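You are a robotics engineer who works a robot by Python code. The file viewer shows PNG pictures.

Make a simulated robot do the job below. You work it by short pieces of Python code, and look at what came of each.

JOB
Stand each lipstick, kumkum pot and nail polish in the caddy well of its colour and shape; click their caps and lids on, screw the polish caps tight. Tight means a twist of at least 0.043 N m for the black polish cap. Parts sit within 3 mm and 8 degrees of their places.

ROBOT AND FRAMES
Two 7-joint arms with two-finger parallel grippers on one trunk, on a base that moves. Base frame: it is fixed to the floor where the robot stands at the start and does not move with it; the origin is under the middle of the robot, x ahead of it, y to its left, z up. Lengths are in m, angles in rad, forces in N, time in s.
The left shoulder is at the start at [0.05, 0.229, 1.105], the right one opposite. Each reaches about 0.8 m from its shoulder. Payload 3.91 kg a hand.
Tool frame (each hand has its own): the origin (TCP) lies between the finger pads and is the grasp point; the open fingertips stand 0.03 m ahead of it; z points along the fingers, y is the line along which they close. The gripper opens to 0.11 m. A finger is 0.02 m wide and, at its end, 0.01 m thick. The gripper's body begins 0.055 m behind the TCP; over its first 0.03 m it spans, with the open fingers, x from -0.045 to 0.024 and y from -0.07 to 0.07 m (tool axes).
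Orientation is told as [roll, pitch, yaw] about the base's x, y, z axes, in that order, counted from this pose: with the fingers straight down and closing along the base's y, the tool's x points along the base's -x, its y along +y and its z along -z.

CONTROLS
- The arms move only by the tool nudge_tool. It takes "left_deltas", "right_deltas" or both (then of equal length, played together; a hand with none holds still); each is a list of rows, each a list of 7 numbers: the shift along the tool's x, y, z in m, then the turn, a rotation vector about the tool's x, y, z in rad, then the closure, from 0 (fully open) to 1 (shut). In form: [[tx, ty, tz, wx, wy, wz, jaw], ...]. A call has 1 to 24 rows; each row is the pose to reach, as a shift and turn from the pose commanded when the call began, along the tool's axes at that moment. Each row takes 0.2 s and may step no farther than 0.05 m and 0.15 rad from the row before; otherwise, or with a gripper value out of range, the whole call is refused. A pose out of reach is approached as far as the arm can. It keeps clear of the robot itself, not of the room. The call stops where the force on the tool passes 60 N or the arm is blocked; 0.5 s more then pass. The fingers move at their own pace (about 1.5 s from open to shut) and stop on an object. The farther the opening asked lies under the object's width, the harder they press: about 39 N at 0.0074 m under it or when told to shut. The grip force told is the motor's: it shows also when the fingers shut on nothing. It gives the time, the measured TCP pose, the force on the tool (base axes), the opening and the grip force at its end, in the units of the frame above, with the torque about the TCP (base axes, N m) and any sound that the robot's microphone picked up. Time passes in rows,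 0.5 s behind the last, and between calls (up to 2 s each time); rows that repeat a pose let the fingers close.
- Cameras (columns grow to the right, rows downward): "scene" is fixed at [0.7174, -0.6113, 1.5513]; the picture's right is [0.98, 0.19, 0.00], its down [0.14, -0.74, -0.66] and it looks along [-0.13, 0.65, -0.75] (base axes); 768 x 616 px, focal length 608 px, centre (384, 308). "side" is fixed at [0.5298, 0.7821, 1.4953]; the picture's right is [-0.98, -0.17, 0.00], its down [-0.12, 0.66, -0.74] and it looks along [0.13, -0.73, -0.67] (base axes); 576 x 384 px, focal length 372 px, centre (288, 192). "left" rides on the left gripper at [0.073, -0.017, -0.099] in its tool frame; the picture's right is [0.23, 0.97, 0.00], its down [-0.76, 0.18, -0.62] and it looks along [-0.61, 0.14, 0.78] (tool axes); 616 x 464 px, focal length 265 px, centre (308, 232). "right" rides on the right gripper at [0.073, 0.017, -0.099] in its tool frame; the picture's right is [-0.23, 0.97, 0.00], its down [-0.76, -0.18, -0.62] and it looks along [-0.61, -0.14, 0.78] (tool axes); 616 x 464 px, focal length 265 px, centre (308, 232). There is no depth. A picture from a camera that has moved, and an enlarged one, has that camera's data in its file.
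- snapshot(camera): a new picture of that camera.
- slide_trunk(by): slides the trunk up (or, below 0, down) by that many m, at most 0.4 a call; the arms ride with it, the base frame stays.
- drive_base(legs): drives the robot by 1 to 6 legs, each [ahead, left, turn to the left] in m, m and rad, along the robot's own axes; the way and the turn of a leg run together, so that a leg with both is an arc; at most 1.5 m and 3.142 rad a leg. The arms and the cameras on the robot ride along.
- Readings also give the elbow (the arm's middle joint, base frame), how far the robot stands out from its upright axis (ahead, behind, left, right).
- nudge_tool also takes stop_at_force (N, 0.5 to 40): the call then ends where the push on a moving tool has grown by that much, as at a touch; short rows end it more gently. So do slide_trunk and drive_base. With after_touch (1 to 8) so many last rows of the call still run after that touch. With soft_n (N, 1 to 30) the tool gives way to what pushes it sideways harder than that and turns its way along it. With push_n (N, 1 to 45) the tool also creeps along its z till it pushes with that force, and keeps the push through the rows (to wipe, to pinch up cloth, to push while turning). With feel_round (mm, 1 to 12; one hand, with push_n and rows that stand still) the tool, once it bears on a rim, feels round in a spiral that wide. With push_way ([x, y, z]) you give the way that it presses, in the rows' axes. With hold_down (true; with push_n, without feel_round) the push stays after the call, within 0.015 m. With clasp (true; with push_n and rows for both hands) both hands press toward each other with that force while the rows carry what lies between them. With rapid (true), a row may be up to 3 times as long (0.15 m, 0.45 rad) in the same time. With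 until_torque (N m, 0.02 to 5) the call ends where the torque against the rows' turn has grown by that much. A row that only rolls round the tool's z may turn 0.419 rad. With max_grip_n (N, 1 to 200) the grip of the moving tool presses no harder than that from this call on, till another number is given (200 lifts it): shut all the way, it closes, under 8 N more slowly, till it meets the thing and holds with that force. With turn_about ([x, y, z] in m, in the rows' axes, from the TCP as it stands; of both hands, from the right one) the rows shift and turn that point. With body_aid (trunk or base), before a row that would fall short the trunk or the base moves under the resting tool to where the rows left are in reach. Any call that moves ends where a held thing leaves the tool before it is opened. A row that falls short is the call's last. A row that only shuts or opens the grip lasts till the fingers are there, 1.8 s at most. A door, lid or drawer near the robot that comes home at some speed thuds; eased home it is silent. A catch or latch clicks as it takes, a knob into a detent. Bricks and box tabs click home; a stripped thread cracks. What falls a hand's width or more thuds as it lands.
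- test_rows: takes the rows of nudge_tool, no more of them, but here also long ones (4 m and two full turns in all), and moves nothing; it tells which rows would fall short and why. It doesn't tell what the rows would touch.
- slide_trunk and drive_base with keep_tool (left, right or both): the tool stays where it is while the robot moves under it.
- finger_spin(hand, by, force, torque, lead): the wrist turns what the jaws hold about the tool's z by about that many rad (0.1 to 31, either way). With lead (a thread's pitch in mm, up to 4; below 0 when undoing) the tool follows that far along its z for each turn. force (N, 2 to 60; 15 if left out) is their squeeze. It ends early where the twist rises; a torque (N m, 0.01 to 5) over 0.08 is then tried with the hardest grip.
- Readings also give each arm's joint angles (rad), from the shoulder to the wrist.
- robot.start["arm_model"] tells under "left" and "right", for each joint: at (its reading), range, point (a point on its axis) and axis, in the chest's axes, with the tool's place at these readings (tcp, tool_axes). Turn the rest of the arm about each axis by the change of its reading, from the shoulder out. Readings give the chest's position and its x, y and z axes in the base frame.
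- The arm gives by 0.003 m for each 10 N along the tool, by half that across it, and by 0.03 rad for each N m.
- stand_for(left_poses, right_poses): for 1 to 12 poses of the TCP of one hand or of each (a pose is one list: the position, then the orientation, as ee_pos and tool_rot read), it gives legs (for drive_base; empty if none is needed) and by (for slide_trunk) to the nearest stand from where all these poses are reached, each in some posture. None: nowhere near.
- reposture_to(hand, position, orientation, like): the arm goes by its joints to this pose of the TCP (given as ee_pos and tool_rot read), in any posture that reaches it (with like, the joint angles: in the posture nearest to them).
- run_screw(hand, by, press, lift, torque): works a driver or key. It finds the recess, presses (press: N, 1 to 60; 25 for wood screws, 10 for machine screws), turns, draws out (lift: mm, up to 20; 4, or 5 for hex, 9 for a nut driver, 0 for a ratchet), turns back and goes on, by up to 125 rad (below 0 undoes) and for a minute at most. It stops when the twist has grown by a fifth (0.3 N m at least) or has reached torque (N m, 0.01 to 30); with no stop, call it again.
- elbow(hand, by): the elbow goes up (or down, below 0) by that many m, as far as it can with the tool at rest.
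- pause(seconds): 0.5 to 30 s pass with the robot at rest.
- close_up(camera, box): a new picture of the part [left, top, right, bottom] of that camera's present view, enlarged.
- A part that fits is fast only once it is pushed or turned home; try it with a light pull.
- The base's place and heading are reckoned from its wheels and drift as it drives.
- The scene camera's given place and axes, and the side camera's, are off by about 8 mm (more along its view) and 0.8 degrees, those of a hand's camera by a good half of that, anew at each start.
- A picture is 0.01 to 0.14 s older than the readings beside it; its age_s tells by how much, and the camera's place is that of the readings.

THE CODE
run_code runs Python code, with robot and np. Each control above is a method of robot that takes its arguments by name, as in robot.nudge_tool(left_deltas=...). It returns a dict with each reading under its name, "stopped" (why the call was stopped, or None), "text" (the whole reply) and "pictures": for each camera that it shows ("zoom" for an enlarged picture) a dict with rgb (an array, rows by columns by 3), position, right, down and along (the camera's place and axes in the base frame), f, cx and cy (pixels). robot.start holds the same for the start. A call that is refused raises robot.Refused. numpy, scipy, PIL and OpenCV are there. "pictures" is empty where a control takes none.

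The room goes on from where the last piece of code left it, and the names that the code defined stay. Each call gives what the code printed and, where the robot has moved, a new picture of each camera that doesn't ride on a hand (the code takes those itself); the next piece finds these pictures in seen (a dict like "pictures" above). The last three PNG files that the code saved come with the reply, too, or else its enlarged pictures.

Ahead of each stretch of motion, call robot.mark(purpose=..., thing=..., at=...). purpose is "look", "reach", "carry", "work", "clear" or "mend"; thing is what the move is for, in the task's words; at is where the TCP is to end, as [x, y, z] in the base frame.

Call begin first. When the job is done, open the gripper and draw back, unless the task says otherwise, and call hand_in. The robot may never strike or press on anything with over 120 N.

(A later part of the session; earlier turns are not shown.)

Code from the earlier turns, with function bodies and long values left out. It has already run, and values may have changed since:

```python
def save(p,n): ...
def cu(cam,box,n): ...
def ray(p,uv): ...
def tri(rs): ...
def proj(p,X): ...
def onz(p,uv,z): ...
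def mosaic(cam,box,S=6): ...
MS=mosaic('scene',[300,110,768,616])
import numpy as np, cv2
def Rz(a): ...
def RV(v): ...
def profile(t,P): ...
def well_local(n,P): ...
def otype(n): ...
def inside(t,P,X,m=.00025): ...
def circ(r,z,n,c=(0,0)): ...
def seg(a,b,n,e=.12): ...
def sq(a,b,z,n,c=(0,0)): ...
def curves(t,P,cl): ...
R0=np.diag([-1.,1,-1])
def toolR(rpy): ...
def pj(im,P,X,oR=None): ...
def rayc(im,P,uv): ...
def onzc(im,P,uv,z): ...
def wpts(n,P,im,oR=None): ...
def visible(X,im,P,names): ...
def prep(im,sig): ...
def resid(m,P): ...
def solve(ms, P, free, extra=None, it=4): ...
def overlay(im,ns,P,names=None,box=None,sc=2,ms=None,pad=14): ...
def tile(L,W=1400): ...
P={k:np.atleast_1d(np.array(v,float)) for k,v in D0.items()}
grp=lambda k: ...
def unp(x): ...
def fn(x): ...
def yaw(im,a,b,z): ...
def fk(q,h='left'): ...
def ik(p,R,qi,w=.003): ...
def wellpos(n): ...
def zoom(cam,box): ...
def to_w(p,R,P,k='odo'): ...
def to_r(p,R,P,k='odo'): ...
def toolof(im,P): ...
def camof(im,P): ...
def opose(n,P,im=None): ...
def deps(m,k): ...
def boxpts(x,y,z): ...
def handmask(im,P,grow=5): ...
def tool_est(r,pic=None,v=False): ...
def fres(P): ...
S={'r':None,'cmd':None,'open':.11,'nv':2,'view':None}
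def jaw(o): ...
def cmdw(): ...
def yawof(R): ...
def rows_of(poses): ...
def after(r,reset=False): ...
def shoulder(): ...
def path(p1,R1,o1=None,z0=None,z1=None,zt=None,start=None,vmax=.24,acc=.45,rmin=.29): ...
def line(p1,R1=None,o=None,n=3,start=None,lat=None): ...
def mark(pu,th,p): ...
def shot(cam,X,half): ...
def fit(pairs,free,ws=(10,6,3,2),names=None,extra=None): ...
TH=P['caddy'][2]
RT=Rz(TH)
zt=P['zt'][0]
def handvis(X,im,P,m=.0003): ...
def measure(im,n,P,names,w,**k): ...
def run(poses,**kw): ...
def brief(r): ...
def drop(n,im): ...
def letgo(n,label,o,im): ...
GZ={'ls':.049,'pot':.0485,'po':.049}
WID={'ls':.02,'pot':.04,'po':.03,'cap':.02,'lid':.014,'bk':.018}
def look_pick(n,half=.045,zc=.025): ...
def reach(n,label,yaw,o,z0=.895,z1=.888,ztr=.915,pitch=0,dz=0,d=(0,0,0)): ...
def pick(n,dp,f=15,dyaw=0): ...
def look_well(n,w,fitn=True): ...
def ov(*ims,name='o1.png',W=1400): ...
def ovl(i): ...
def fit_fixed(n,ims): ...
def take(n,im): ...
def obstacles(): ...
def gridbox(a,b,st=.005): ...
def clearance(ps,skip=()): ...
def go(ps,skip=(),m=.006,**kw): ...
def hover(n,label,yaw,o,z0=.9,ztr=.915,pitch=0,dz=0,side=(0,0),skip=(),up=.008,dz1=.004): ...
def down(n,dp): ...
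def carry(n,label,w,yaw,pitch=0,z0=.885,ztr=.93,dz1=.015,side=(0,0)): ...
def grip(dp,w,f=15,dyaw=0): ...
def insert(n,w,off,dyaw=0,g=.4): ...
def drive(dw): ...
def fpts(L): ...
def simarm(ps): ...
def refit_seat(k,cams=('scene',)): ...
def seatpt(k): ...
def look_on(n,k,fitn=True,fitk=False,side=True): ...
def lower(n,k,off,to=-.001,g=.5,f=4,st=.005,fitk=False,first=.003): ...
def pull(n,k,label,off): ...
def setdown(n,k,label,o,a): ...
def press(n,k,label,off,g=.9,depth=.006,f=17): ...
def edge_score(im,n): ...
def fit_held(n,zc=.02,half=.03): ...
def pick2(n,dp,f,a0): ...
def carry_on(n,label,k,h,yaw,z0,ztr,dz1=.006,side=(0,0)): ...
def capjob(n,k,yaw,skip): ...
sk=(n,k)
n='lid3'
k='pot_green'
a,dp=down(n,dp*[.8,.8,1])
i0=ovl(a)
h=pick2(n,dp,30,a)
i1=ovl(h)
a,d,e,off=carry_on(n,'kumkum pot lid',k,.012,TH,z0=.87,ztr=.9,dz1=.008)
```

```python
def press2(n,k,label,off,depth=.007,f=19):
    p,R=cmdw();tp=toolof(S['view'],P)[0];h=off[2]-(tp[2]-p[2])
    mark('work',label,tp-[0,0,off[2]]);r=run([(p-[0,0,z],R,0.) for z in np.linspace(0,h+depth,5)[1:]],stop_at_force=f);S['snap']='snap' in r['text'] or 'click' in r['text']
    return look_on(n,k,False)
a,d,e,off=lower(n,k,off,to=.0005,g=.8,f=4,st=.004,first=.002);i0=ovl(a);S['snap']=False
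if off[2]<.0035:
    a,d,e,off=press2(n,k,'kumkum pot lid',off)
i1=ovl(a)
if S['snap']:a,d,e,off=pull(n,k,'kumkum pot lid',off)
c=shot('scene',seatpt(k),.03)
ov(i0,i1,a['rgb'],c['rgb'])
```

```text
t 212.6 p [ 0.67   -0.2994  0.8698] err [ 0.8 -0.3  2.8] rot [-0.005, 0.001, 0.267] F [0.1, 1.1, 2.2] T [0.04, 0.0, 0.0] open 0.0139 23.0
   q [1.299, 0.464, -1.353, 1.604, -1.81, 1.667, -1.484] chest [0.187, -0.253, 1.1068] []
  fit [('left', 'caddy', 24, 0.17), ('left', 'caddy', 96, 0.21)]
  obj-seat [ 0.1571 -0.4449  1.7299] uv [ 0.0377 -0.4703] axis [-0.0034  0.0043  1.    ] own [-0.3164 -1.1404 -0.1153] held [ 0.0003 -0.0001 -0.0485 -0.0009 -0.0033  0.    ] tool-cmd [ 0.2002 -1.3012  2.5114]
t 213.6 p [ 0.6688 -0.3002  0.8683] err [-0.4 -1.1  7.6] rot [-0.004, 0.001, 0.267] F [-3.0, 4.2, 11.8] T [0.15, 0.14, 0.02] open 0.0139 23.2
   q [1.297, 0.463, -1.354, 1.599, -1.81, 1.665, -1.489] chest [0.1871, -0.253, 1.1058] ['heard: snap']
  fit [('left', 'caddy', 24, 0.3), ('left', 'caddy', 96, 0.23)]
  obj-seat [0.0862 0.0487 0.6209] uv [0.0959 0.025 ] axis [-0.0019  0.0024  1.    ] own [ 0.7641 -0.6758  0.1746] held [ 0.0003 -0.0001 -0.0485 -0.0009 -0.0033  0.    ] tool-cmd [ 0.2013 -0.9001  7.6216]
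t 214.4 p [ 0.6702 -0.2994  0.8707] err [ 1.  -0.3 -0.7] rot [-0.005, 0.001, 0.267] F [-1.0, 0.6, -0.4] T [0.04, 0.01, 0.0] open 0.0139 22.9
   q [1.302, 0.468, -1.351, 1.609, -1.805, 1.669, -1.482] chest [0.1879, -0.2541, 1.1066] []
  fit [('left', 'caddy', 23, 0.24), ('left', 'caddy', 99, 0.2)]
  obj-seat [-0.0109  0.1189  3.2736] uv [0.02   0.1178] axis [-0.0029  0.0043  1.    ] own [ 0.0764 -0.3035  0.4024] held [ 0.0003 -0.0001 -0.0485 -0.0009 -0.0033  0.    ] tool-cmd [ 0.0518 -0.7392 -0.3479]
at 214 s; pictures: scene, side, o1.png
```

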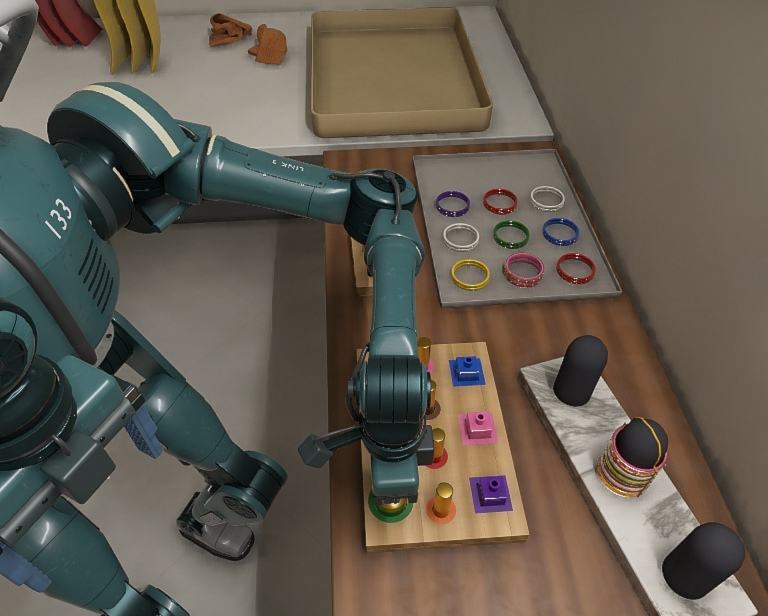

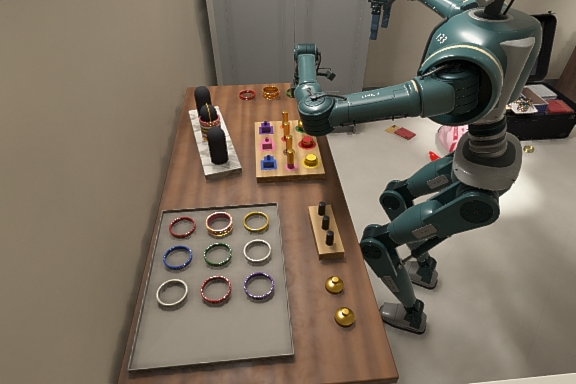

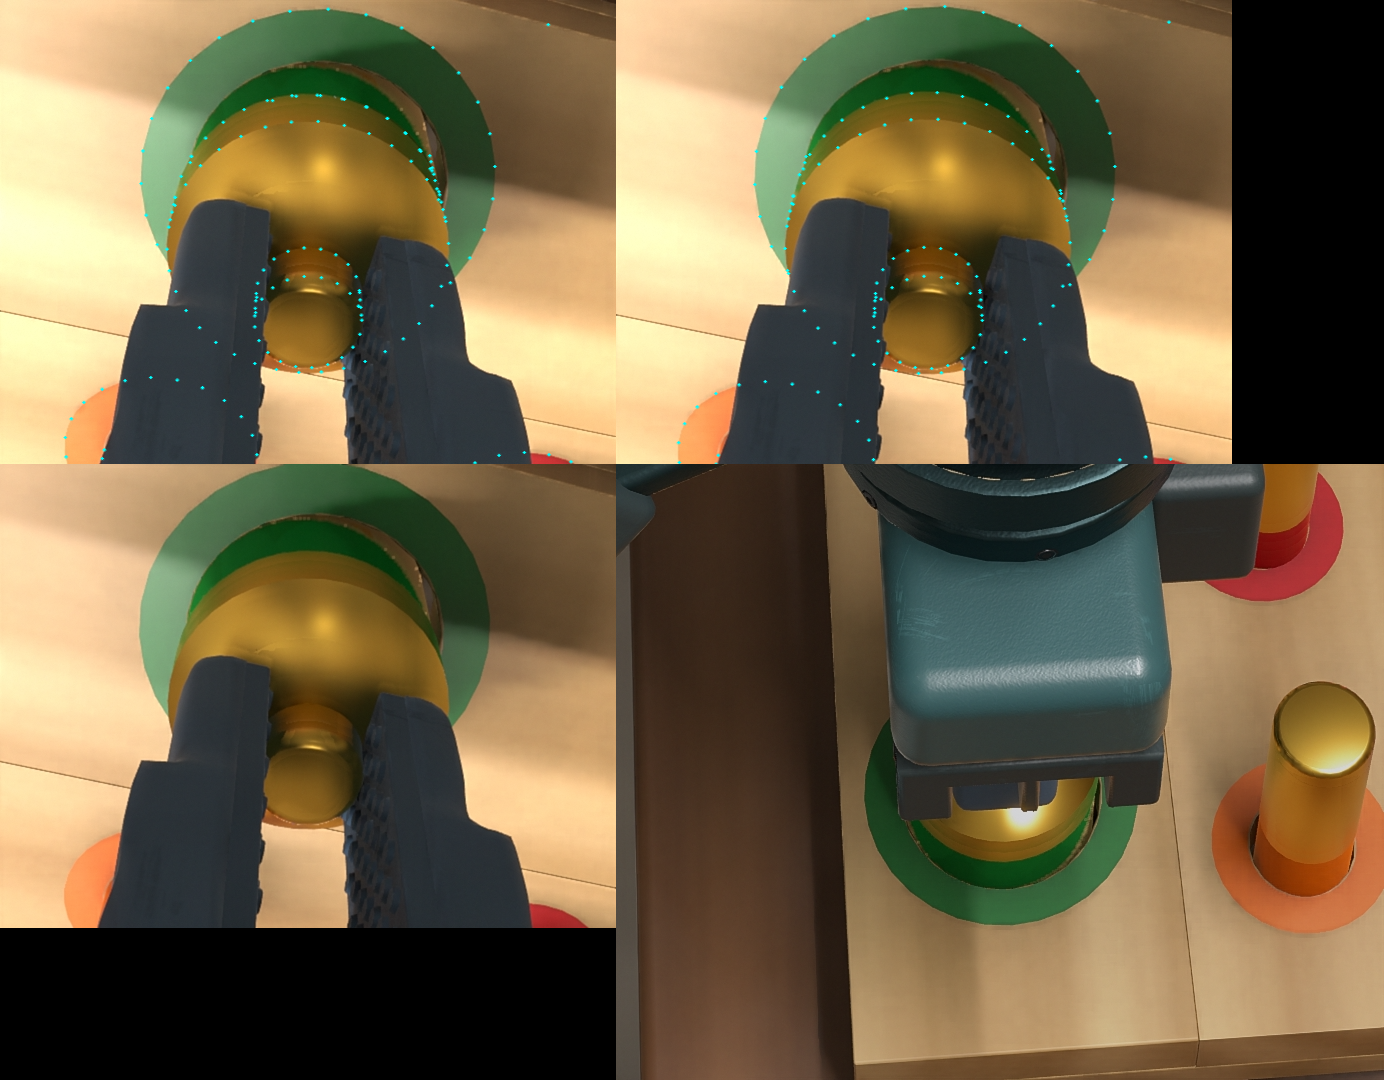

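```python
def lidjob(n,k,yaw,skip):
    a,dp=hover(n,'kumkum pot lid',yaw,.030,z0=.886,ztr=.897,dz1=.02,skip=skip);print(dp)
    a,dp=down(n,dp*[.8,.8,1]+[0,0,.0004])
    pick2(n,dp,30,a)
    a,d,e,off=carry_on(n,'kumkum pot lid',k,.012,TH,z0=.878,ztr=.914,dz1=.01);i0=ovl(a)
    assert np.linalg.norm(off[:2])<.003
    a,d,e,off=lower(n,k,off,to=.0005,g=.7,f=4,st=.004,first=.002);S['snap']=False
    if off[2]<.0035:a,d,e,off=press2(n,k,'kumkum pot lid',off)
    if S['snap']:a,d,e,off=pull(n,k,'kumkum pot lid',off)
    c=shot('scene',seatpt(k),.03);ov(i0,a['rgb'],e['rgb'],c['rgb']);return a,off
setdown(n,k,'kumkum pot lid',.03,a)
sk=(n,k);n='lid2';k='pot_red'
a,off=lidjob(n,k,TH+.8,sk)
```

```text
t 215.2 p [ 0.6686 -0.2982  0.8681] err [-0.6  0.9 -0.3] rot [-0.007, 0.001, 0.267] F [-0.1, -0.8, 0.2] T [0.01, 0.0, -0.02] open 0.0299 0.0
   q [1.299, 0.468, -1.354, 1.607, -1.81, 1.663, -1.484] chest [0.1879, -0.2541, 1.1068] ['left_mean force: [-0.22, 0.21, -0.28]', 'right_mean force: [0.0, 0.09, -0.07]']
  clear 20 [('lid2', 11.2), ('lid2', 22.0), ('bk2', 25.8), ('bk1', 25.8)] umax 0.646
t 219.5 p [0.5162 0.2918 0.8444] err [ 2.  -0.  -1.5] rot [0.001, 0.001, 1.059] F [-1.0, -0.5, -0.3] T [-0.02, -0.03, 0.01] open 0.0299 0.1
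   q [1.155, 2.135, -1.641, 1.822, -1.449, 1.112, -2.143] chest [0.1879, -0.2541, 1.1071] []
   elbow [0.2455, 0.2497, 1.1668]
  fit [('left', 'lid2', 96, 0.39)]
  tool-obj [ 1.4684 -1.0093 65.1557] own [ 0.5239 -0.7588  0.9279]
[-0.0015  0.001  -0.0162]
t 220.6 p [0.5136 0.2922 0.8273] err [ 0.3 -0.3 -2.9] rot [-0.001, 0.001, 1.059] F [0.4, -0.1, -0.3] T [-0.03, -0.01, 0.02] open 0.0299 0.2
   q [1.183, 2.114, -1.703, 1.805, -1.471, 1.073, -2.142] chest [0.1875, -0.2536, 1.1087] []
  fit [('left', 'lid2', 82, 0.37)]
  tool-obj [ 0.5496  0.4099 48.1673] own [ 0.6095 -0.0253  0.7415]
t 221.9 p [0.5139 0.2919 0.8288] err [ 0.9 -0.3 -1.4] rot [-0.001, 0.001, 1.059] F [-0.9, 0.1, -0.6] T [-0.01, -0.01, -0.02] open 0.0135 22.9
   q [1.182, 2.115, -1.703, 1.806, -1.471, 1.072, -2.142] chest [0.1875, -0.2536, 1.1087] []
  z 0.0481679952263287 0.04878959146257175
  fit [('left', 'lid2@', 58, 0.32)]
  held [ 0.0002 -0.0001 -0.0482 -0.0005 -0.0021  0.    ]
  clear 19 [('pot_red', 5.4), ('bk1', 24.5), ('bk2', 24.5), ('bk3', 24.5)] umax 0.645
t 226.0 p [ 0.6458 -0.2063  0.8802] err [1.  0.8 0.7] rot [-0.005, 0.005, 0.27] F [0.9, 0.7, -0.8] T [0.02, 0.03, 0.02] open 0.0135 23.1
   q [1.23, 0.766, -1.265, 1.906, -1.777, 1.705, -1.494] chest [0.1879, -0.2526, 1.1062] []
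   elbow [0.5756, 0.079, 1.0332]
  fit [('left', 'lid2@', 58, 0.36)]
  held [ 0.0001 -0.0001 -0.0483 -0.0021 -0.0019  0.    ]
  fit [('left', 'caddy', 22, 0.28), ('left', 'caddy', 145, 0.16), ('left', 'pot_red', 38, 0.74)]
  obj-seat [ 1.3737 -0.2879 13.0718] uv [ 1.2538 -0.6308] axis [0.0012 0.0072 1.    ] own [ 0.8327 -0.5431  0.1154] held [ 0.0001 -0.0001 -0.0483 -0.0021 -0.0019  0.    ] tool-cmd [ 1.9916 -0.4792  1.1033]
t 227.5 p [ 0.6438 -0.2067  0.8689] err [-0.1  0.2  2. ] rot [-0.004, 0.002, 0.265] F [0.4, 0.5, 1.1] T [0.04, -0.04, 0.02] open 0.0135 22.9
   q [1.21, 0.766, -1.279, 1.908, -1.801, 1.684, -1.497] chest [0.1878, -0.2526, 1.1062] ['heard: snap']
  fit [('left', 'caddy', 24, 0.2), ('left', 'caddy', 129, 0.19)]
  obj-seat [-0.2647 -0.0333  0.7398] uv [-0.2644  0.0357] axis [-0.0009  0.0048  1.    ] own [ 1.1566 -0.7692 -0.3623] held [ 0.0001 -0.0001 -0.0483 -0.0021 -0.0019  0.    ] tool-cmd [ 1.2139 -0.5408  1.3437]
t 228.6 p [ 0.6437 -0.2069  0.8687] err [-0.2 -0.   8.2] rot [-0.005, -0.001, 0.262] F [-1.5, 2.3, 15.4] T [0.1, 0.05, 0.01] open 0.0135 23.1
   q [1.208, 0.764, -1.281, 1.906, -1.805, 1.681, -1.503] chest [0.1871, -0.2544, 1.1057] []
  fit [('left', 'caddy', 26, 0.28), ('left', 'caddy', 128, 0.18)]
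  obj-seat [-0.2852 -0.2639  0.5856] uv [-0.3434 -0.1819] axis [-0.0044  0.0052  1.    ] own [ 1.0153 -0.978  -0.0938] held [ 0.0001 -0.0001 -0.0483 -0.0021 -0.0019  0.    ] tool-cmd [ 1.0236 -0.7533  7.585 ]
at 229 s; pictures: scene, side, o1.png
```

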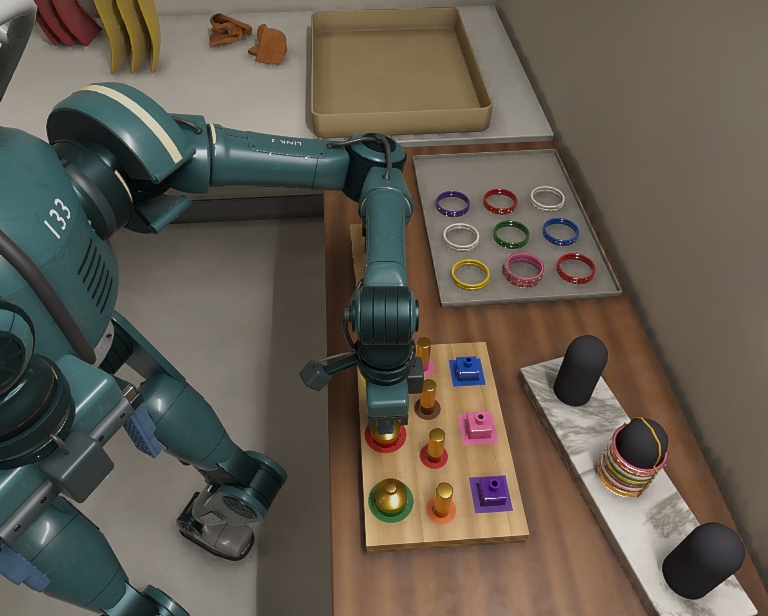

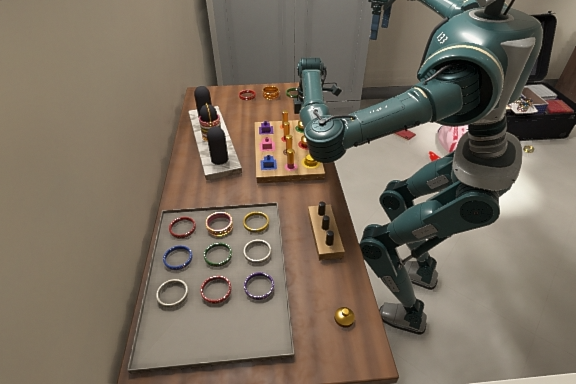

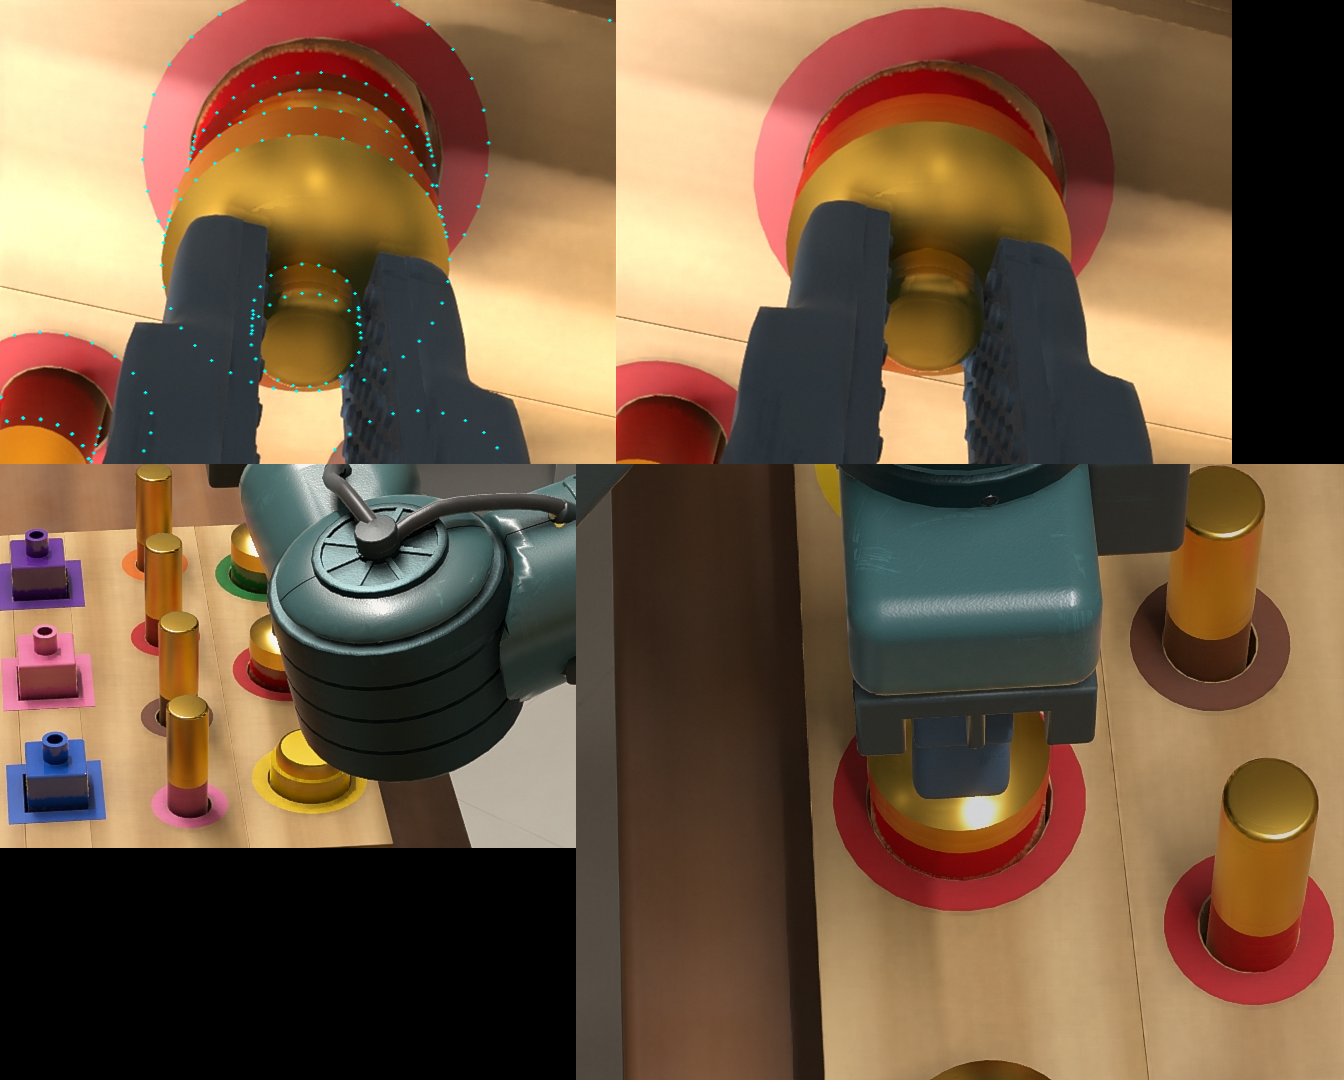

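```python
a,d,e,off=pull(n,k,'kumkum pot lid',off)
c=shot('scene',seatpt(k),.03);ov(a['rgb'],c['rgb'])
```

```text
t 229.4 p [ 0.6447 -0.2063  0.871 ] err [ 0.8  0.6 -0.1] rot [-0.005, 0.003, 0.262] F [0.3, -0.8, -0.6] T [-0.02, -0.03, 0.01] open 0.0135 23.3
   q [1.215, 0.764, -1.276, 1.906, -1.794, 1.689, -1.501] chest [0.1871, -0.2541, 1.1053] []
  fit [('left', 'caddy', 23, 0.32), ('left', 'caddy', 129, 0.24)]
  obj-seat [ 0.1666 -0.157   3.5573] uv [ 0.1208 -0.1945] axis [0.0004 0.0062 1.    ] own [0.8935 0.3105 0.495 ] held [ 0.0001 -0.0001 -0.0483 -0.0021 -0.0019  0.    ] tool-cmd [ 1.7036 -0.5994 -0.028 ]
at 229 s; pictures: scene, side, o1.png
```

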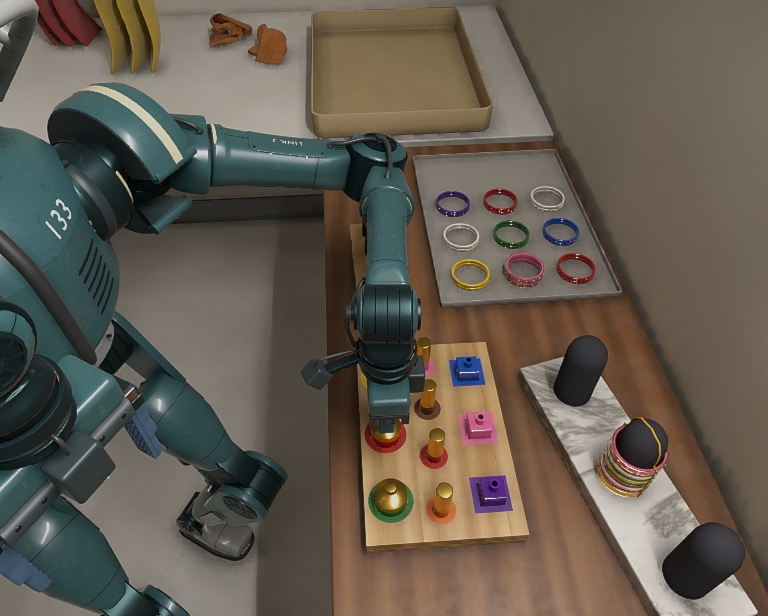

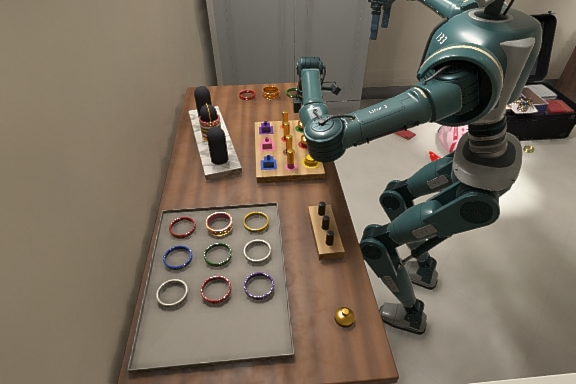

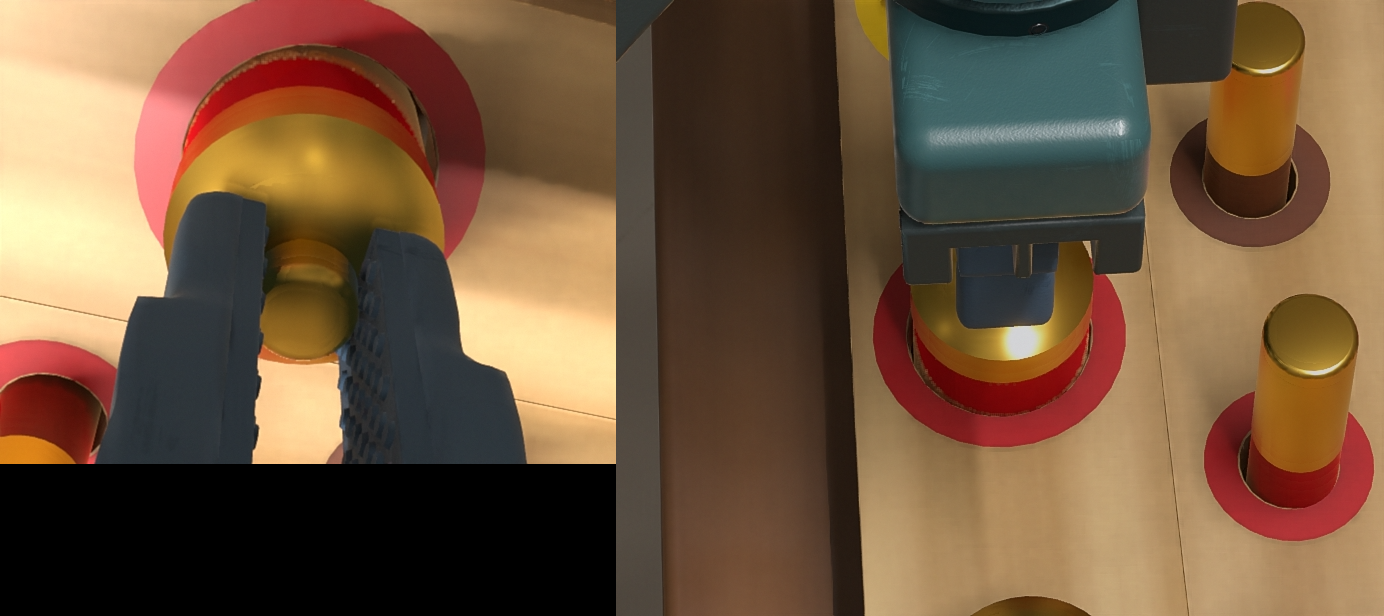

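```python
def lidjob(n,k,yaw,skip):
    a,dp=hover(n,'kumkum pot lid',yaw,.030,z0=.886,ztr=.897,dz1=.02,skip=skip);print(dp)
    a,dp=down(n,dp*[.8,.8,1]+[0,0,.0006])
    pick2(n,dp,30,a)
    a,d,e,off=carry_on(n,'kumkum pot lid',k,.012,TH,z0=.87,ztr=.914,dz1=.01);i0=ovl(a)
    assert np.linalg.norm(off[:2])<.003
    a,d,e,off=lower(n,k,off,to=.0005,g=.7,f=4,st=.004,first=.002);sn='snap' in S['r']['text'];S['snap']=False
    if off[2]<.0035:a,d,e,off=press2(n,k,'kumkum pot lid',off)
    if S['snap'] or sn:a,d,e,off=pull(n,k,'kumkum pot lid',off)
    c=shot('scene',seatpt(k),.03);ov(i0,a['rgb'],e['rgb'],c['rgb']);return a,off
setdown(n,k,'kumkum pot lid',.03,a)
sk=(n,k);n='lid1';k='pot_yellow'
a,off=lidjob(n,k,TH+.9,sk)
```

```text
t 230.3 p [ 0.6458 -0.207   0.8692] err [ 1.9 -0.1  1.4] rot [-0.005, 0.003, 0.262] F [-0.3, 0.7, -0.1] T [0.02, 0.04, -0.02] open 0.0305 0.0
   q [1.211, 0.766, -1.279, 1.906, -1.799, 1.684, -1.503] chest [0.187, -0.2541, 1.1054] ['left_mean force: [-0.12, -0.07, -0.5]', 'right_mean force: [0.22, -0.28, 0.01]']
  clear 19 [('lid1', 11.2), ('lid1', 22.0), ('bk1', 25.8), ('bk2', 25.8)] umax 0.64
t 234.5 p [0.4862 0.3647 0.8447] err [-0.9 -0.4 -1.3] rot [-0.003, 0.005, 1.167] F [0.1, 0.8, -0.3] T [-0.02, -0.01, -0.01] open 0.0305 0.1
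   q [1.18, 2.159, -1.707, 1.588, -1.335, 1.114, -2.33] chest [0.1883, -0.254, 1.1069] []
   elbow [0.2365, 0.2466, 1.165]
  fit [('left', 'lid1', 97, 0.45)]
  tool-obj [-0.3056 -1.1366 65.8642] own [ 0.3776 -0.6147  0.4821]
[ 0.0003  0.0011 -0.0169]
t 235.6 p [0.4874 0.3663 0.8287] err [ 0.1  0.5 -1. ] rot [-0.003, 0.005, 1.167] F [0.3, 0.2, 0.6] T [0.0, 0.01, 0.02] open 0.0305 0.0
   q [1.185, 2.131, -1.758, 1.569, -1.333, 1.066, -2.332] chest [0.1883, -0.254, 1.1069] []
  fit [('left', 'lid1', 85, 0.4)]
  tool-obj [ 1.1872 -0.4314 48.5776] own [ 0.3928 -0.7983  0.3257]
t 236.9 p [0.4867 0.365  0.8283] err [ 0.1 -1.1 -1.4] rot [-0.003, 0.005, 1.167] F [-0.2, 0.1, -0.4] T [0.03, -0.04, 0.02] open 0.0137 24.4
   q [1.187, 2.133, -1.759, 1.567, -1.332, 1.066, -2.335] chest [0.1883, -0.254, 1.1069] []
  z 0.048740377674657914 0.04828343458448052
  fit [('left', 'lid1@', 59, 0.37)]
  held [ 0.     -0.0001 -0.0488 -0.0007 -0.0084  0.    ]
  clear 19 [('pot_yellow', 5.3), ('bk1', 23.8), ('bk2', 23.8), ('bk3', 23.9)] umax 0.639
t 241.0 p [ 0.6205 -0.1143  0.8794] err [ 0.4 -0.7 -0.7] rot [-0.002, 0.002, 0.27] F [0.3, -0.5, 0.3] T [0.01, 0.0, 0.0] open 0.0136 24.3
   q [1.094, 1.08, -1.143, 2.126, -1.754, 1.682, -1.597] chest [0.1881, -0.2536, 1.1072] []
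   elbow [0.5199, 0.1653, 1.0395]
  fit [('left', 'lid1@', 59, 0.58)]
  held [-0.     -0.0002 -0.0488 -0.0017 -0.004   0.    ]
  fit [('left', 'caddy', 27, 0.29), ('left', 'caddy', 90, 0.21), ('left', 'pot_yellow', 34, 0.58)]
  obj-seat [ 0.3285 -0.7376 12.3061] uv [ 0.1282 -0.7972] axis [-0.0019  0.0028  1.    ] own [0.9222 0.1228 0.5507] held [-0.     -0.0002 -0.0488 -0.0017 -0.004   0.    ] tool-cmd [ 0.9175 -1.0741  0.309 ]
t 242.2 p [ 0.6211 -0.1145  0.8678] err [ 1.2 -1.4 -0.5] rot [-0.002, 0.002, 0.27] F [-0.4, 0.7, 3.3] T [0.02, 0.06, -0.01] open 0.0136 24.1
   q [1.072, 1.084, -1.157, 2.121, -1.78, 1.658, -1.602] chest [0.1879, -0.2536, 1.1073] ['heard: snap']
  fit [('left', 'caddy', 27, 0.24), ('left', 'caddy', 79, 0.17)]
  obj-seat [-0.0039  0.158   0.7782] uv [0.0368 0.1537] axis [-0.0032  0.0026  1.    ] own [0.0426 0.1422 0.4389] held [-0.     -0.0002 -0.0488 -0.0017 -0.004   0.    ] tool-cmd [ 0.7547 -0.7068  0.5874]
t 243.2 p [ 0.6214 -0.1149  0.8676] err [ 1.5 -1.8  6.5] rot [-0.002, -0.001, 0.27] F [-2.5, 2.2, 17.0] T [0.11, 0.1, 0.02] open 0.0137 24.0
   q [1.07, 1.079, -1.157, 2.117, -1.785, 1.658, -1.602] chest [0.1872, -0.2543, 1.1072] []
  fit [('left', 'caddy', 29, 0.25), ('left', 'caddy', 79, 0.16)]
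  obj-seat [ 0.3234 -0.2235  0.4552] uv [ 0.2552 -0.299 ] axis [-0.0057  0.0015  1.    ] own [ 0.1273 -0.1717  0.3822] held [-0.     -0.0002 -0.0488 -0.0017 -0.004   0.    ] tool-cmd [ 0.9601 -1.1417  7.4554]
t 244.0 p [ 0.6196 -0.1136  0.8716] err [-0.3 -0.5  0.1] rot [-0.005, 0.002, 0.269] F [-0.4, 0.0, 0.3] T [0.04, -0.04, -0.02] open 0.0137 24.8
   q [1.075, 1.082, -1.152, 2.126, -1.773, 1.663, -1.599] chest [0.1884, -0.254, 1.1053] []
  fit [('left', 'caddy', 28, 0.16), ('left', 'caddy', 79, 0.18)]
  obj-seat [-0.6721 -0.5337  3.3542] uv [-0.7866 -0.3433] axis [-0.0027  0.0048  1.    ] own [ 0.0788 -0.306  -0.0455] held [-0.     -0.0002 -0.0488 -0.0017 -0.004   0.    ] tool-cmd [ 0.1083 -1.2894 -0.1019]
at 244 s; pictures: scene, side, o1.png
```

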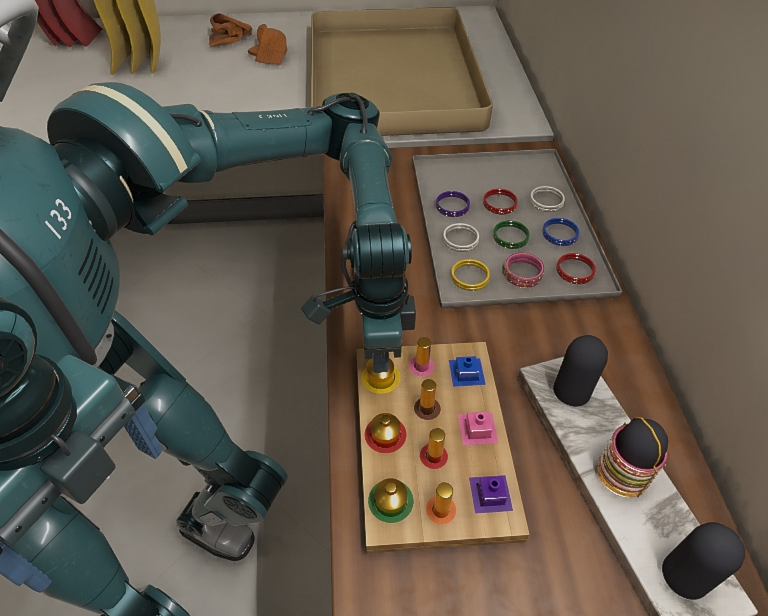

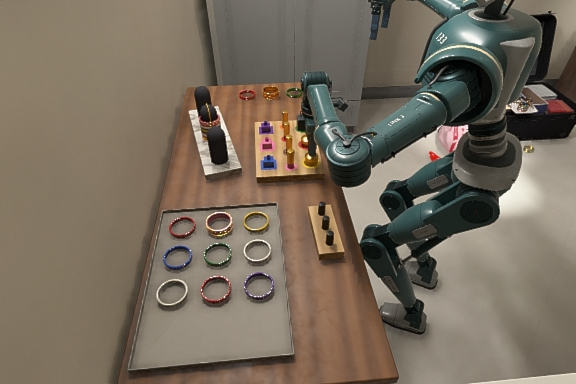

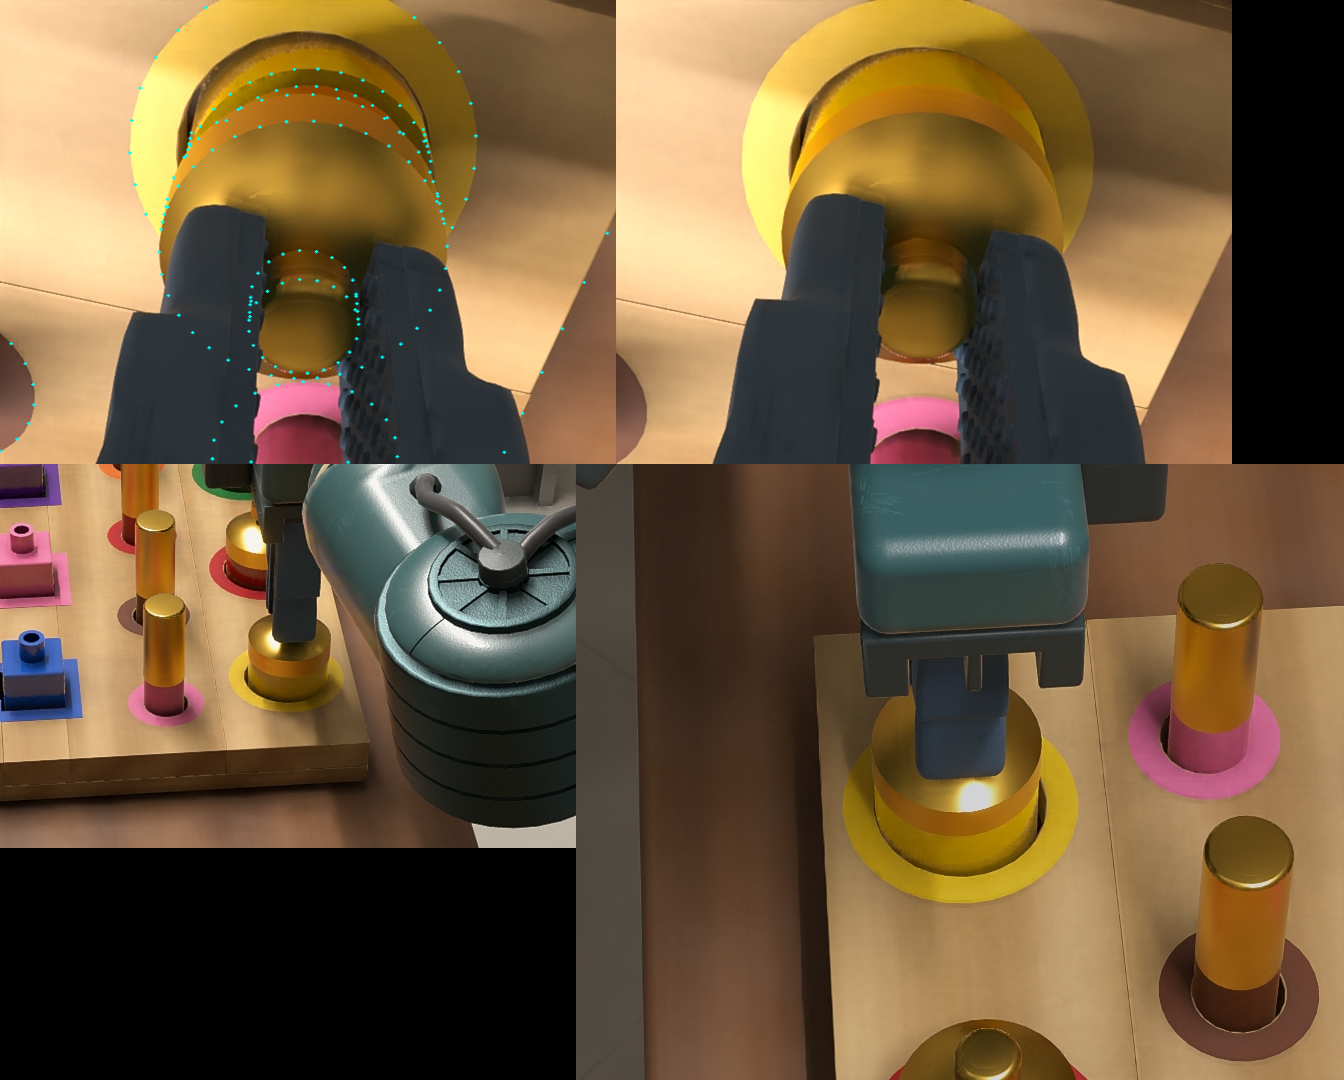

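```python
setdown(n,k,'kumkum pot lid',.03,a)
sk=(n,k);n='bk3';k='po_purple';GZ['bk']=.0355;WID['bk']=.0185
YB=TH+np.pi/2
a,dp=hover(n,'black polish cap',YB-.5,.033,z0=.886,ztr=.893,dz1=.006,skip=sk);print(dp)
for kk in('po_blue','po_pink','po_purple'):refit_seat(kk)
a,dp=down(n,dp*[.8,.8,1]);print(dp)
ov(a)
```

```text
t 244.8 p [ 0.6218 -0.113   0.8679] err [ 1.9  0.1 -0.4] rot [-0.002, 0.002, 0.258] F [0.3, -0.4, -0.4] T [-0.01, -0.02, 0.03] open 0.0305 0.1
   q [1.07, 1.082, -1.155, 2.119, -1.78, 1.658, -1.613] chest [0.1884, -0.254, 1.1055] ['left_mean force: [-0.18, -0.19, -0.09]', 'right_mean force: [0.03, -0.22, 0.34]']
  clear 11 [('bk3', 10.7), ('bk2', 24.9), ('capD', 37.2), ('ls_pink', 39.9)] umax 0.646
t 247.4 p [0.5665 0.0933 0.8784] err [ 0.5 -0.3 -0.9] rot [-0.002, 0.004, 1.338] F [0.5, 0.1, 0.1] T [0.02, -0.01, -0.01] open 0.0336 0.1
   q [0.977, 1.868, -1.234, 2.231, -1.581, 1.281, -1.121] chest [0.188, -0.254, 1.107] []
   elbow [0.333, 0.2512, 1.1563]
  fit [('left', 'bk3', 70, 0.89)]
  tool-obj [ 1.8784 -0.7098 74.4616] own [0.8951 0.0968 0.4582]
[-0.0019  0.0007 -0.039 ]
  fit [('scene', 'po_blue', 93, 0.46)]
po_blue [ -0.8417  -1.0959 -15.    ]
  fit [('scene', 'po_pink', 92, 0.5)]
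po_pink [  0.1014  -0.6365 -15.    ]
  fit [('scene', 'po_purple', 95, 0.55)]
po_purple [  0.8836  -0.7544 -15.    ]
t 248.5 p [0.5651 0.0923 0.8398] err [ 0.3 -1.7 -0.5] rot [0.0, 0.004, 1.338] F [0.0, 0.0, 0.5] T [0.0, 0.06, 0.01] open 0.0336 0.0
   q [0.915, 1.829, -1.312, 2.211, -1.672, 1.169, -1.089] chest [0.1881, -0.254, 1.107] []
  fit [('left', 'bk3', 70, 0.96)]
  tool-obj [-0.5353 -0.8778 35.2909] own [ 0.5027 -0.1522  0.6554]
[0.0005 0.0009 0.0002]
at 249 s; pictures: scene, side, o1.png
```

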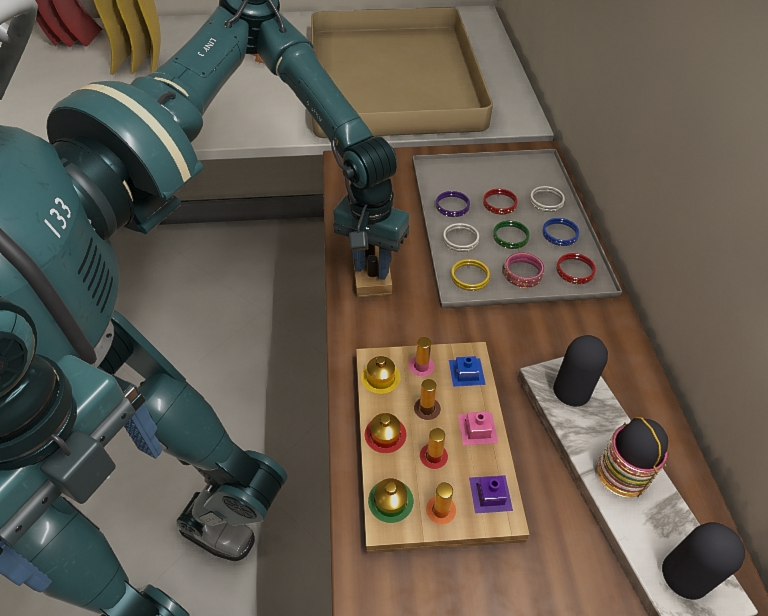

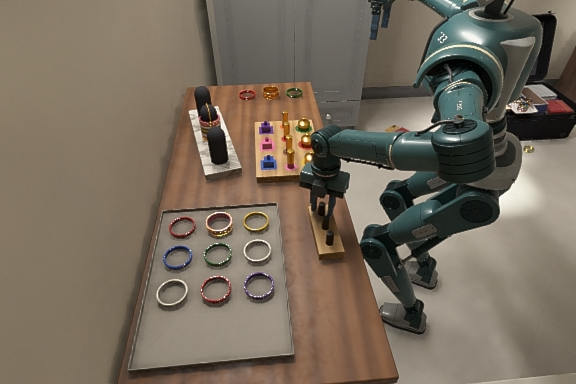

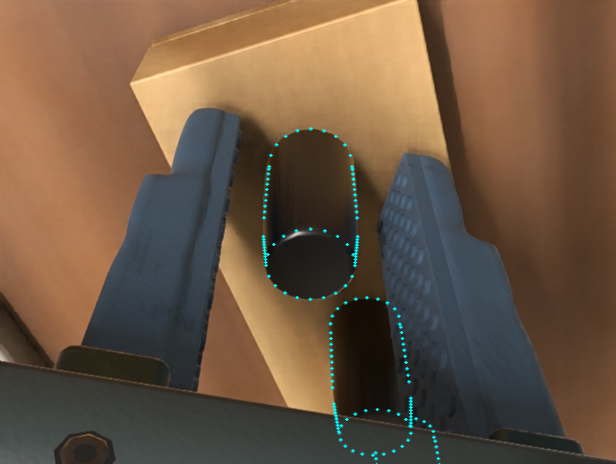

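```python
h=pick2(n,dp*[1.3,1.3,1],20,a);i0=ovl(h)
a,d,e,off=carry_on(n,'black polish cap',k,.045,YB,z0=.882,ztr=.942,dz1=.006,side=RT@[.015,0,0])
c=shot('scene',seatpt(k)+[0,0,.02],.03)
ov(i0,S['h'],a,e,c)
```

```text
t 249.7 p [0.5652 0.0941 0.8407] err [ 0.  -0.6  0.4] rot [-0.002, 0.004, 1.338] F [-0.6, -0.1, -0.7] T [0.01, 0.05, 0.0] open 0.0188 17.9
   q [0.915, 1.831, -1.314, 2.21, -1.672, 1.166, -1.093] chest [0.188, -0.254, 1.107] []
  z 0.03515879241606262 0.03501241440159716
  fit [('left', 'bk3@', 21, 0.95)]
  held [ 0.0002  0.0001 -0.0351  0.0012 -0.0015  0.    ]
  clear 17 [('po_purple', 9.0), ('capD', 18.3), ('po_purple', 21.0), ('bk2', 21.6)] umax 0.759
t 253.4 p [ 0.7947 -0.266   0.9087] err [0.7 0.3 1.7] rot [0.005, 0.006, 1.836] F [-0.7, -0.8, 0.3] T [0.02, -0.04, 0.03] open 0.019 17.0
   q [1.4, 0.386, -1.264, 1.082, -1.82, 1.703, -0.361] chest [0.188, -0.254, 1.1064] []
   elbow [0.6084, -0.0364, 1.061]
  fit [('left', 'bk3@', 21, 0.77)]
  held [ 0.0001 -0.0001 -0.0352  0.0016 -0.0004  0.    ]
  fit [('left', 'caddy', 47, 0.22), ('left', 'caddy', 111, 0.25), ('left', 'po_purple', 87, 0.55)]
  obj-seat [ 0.0716 -0.2818 46.2887] uv [-0.0031 -0.2907] axis [0.0051 0.0068 1.    ] own [-0.5133 -0.2166 -0.0675] held [ 0.0001 -0.0001 -0.0352  0.0016 -0.0004  0.    ] tool-cmd [ 0.4173 -0.4961  1.3569]
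at 253 s; pictures: scene, side, o1.png
```

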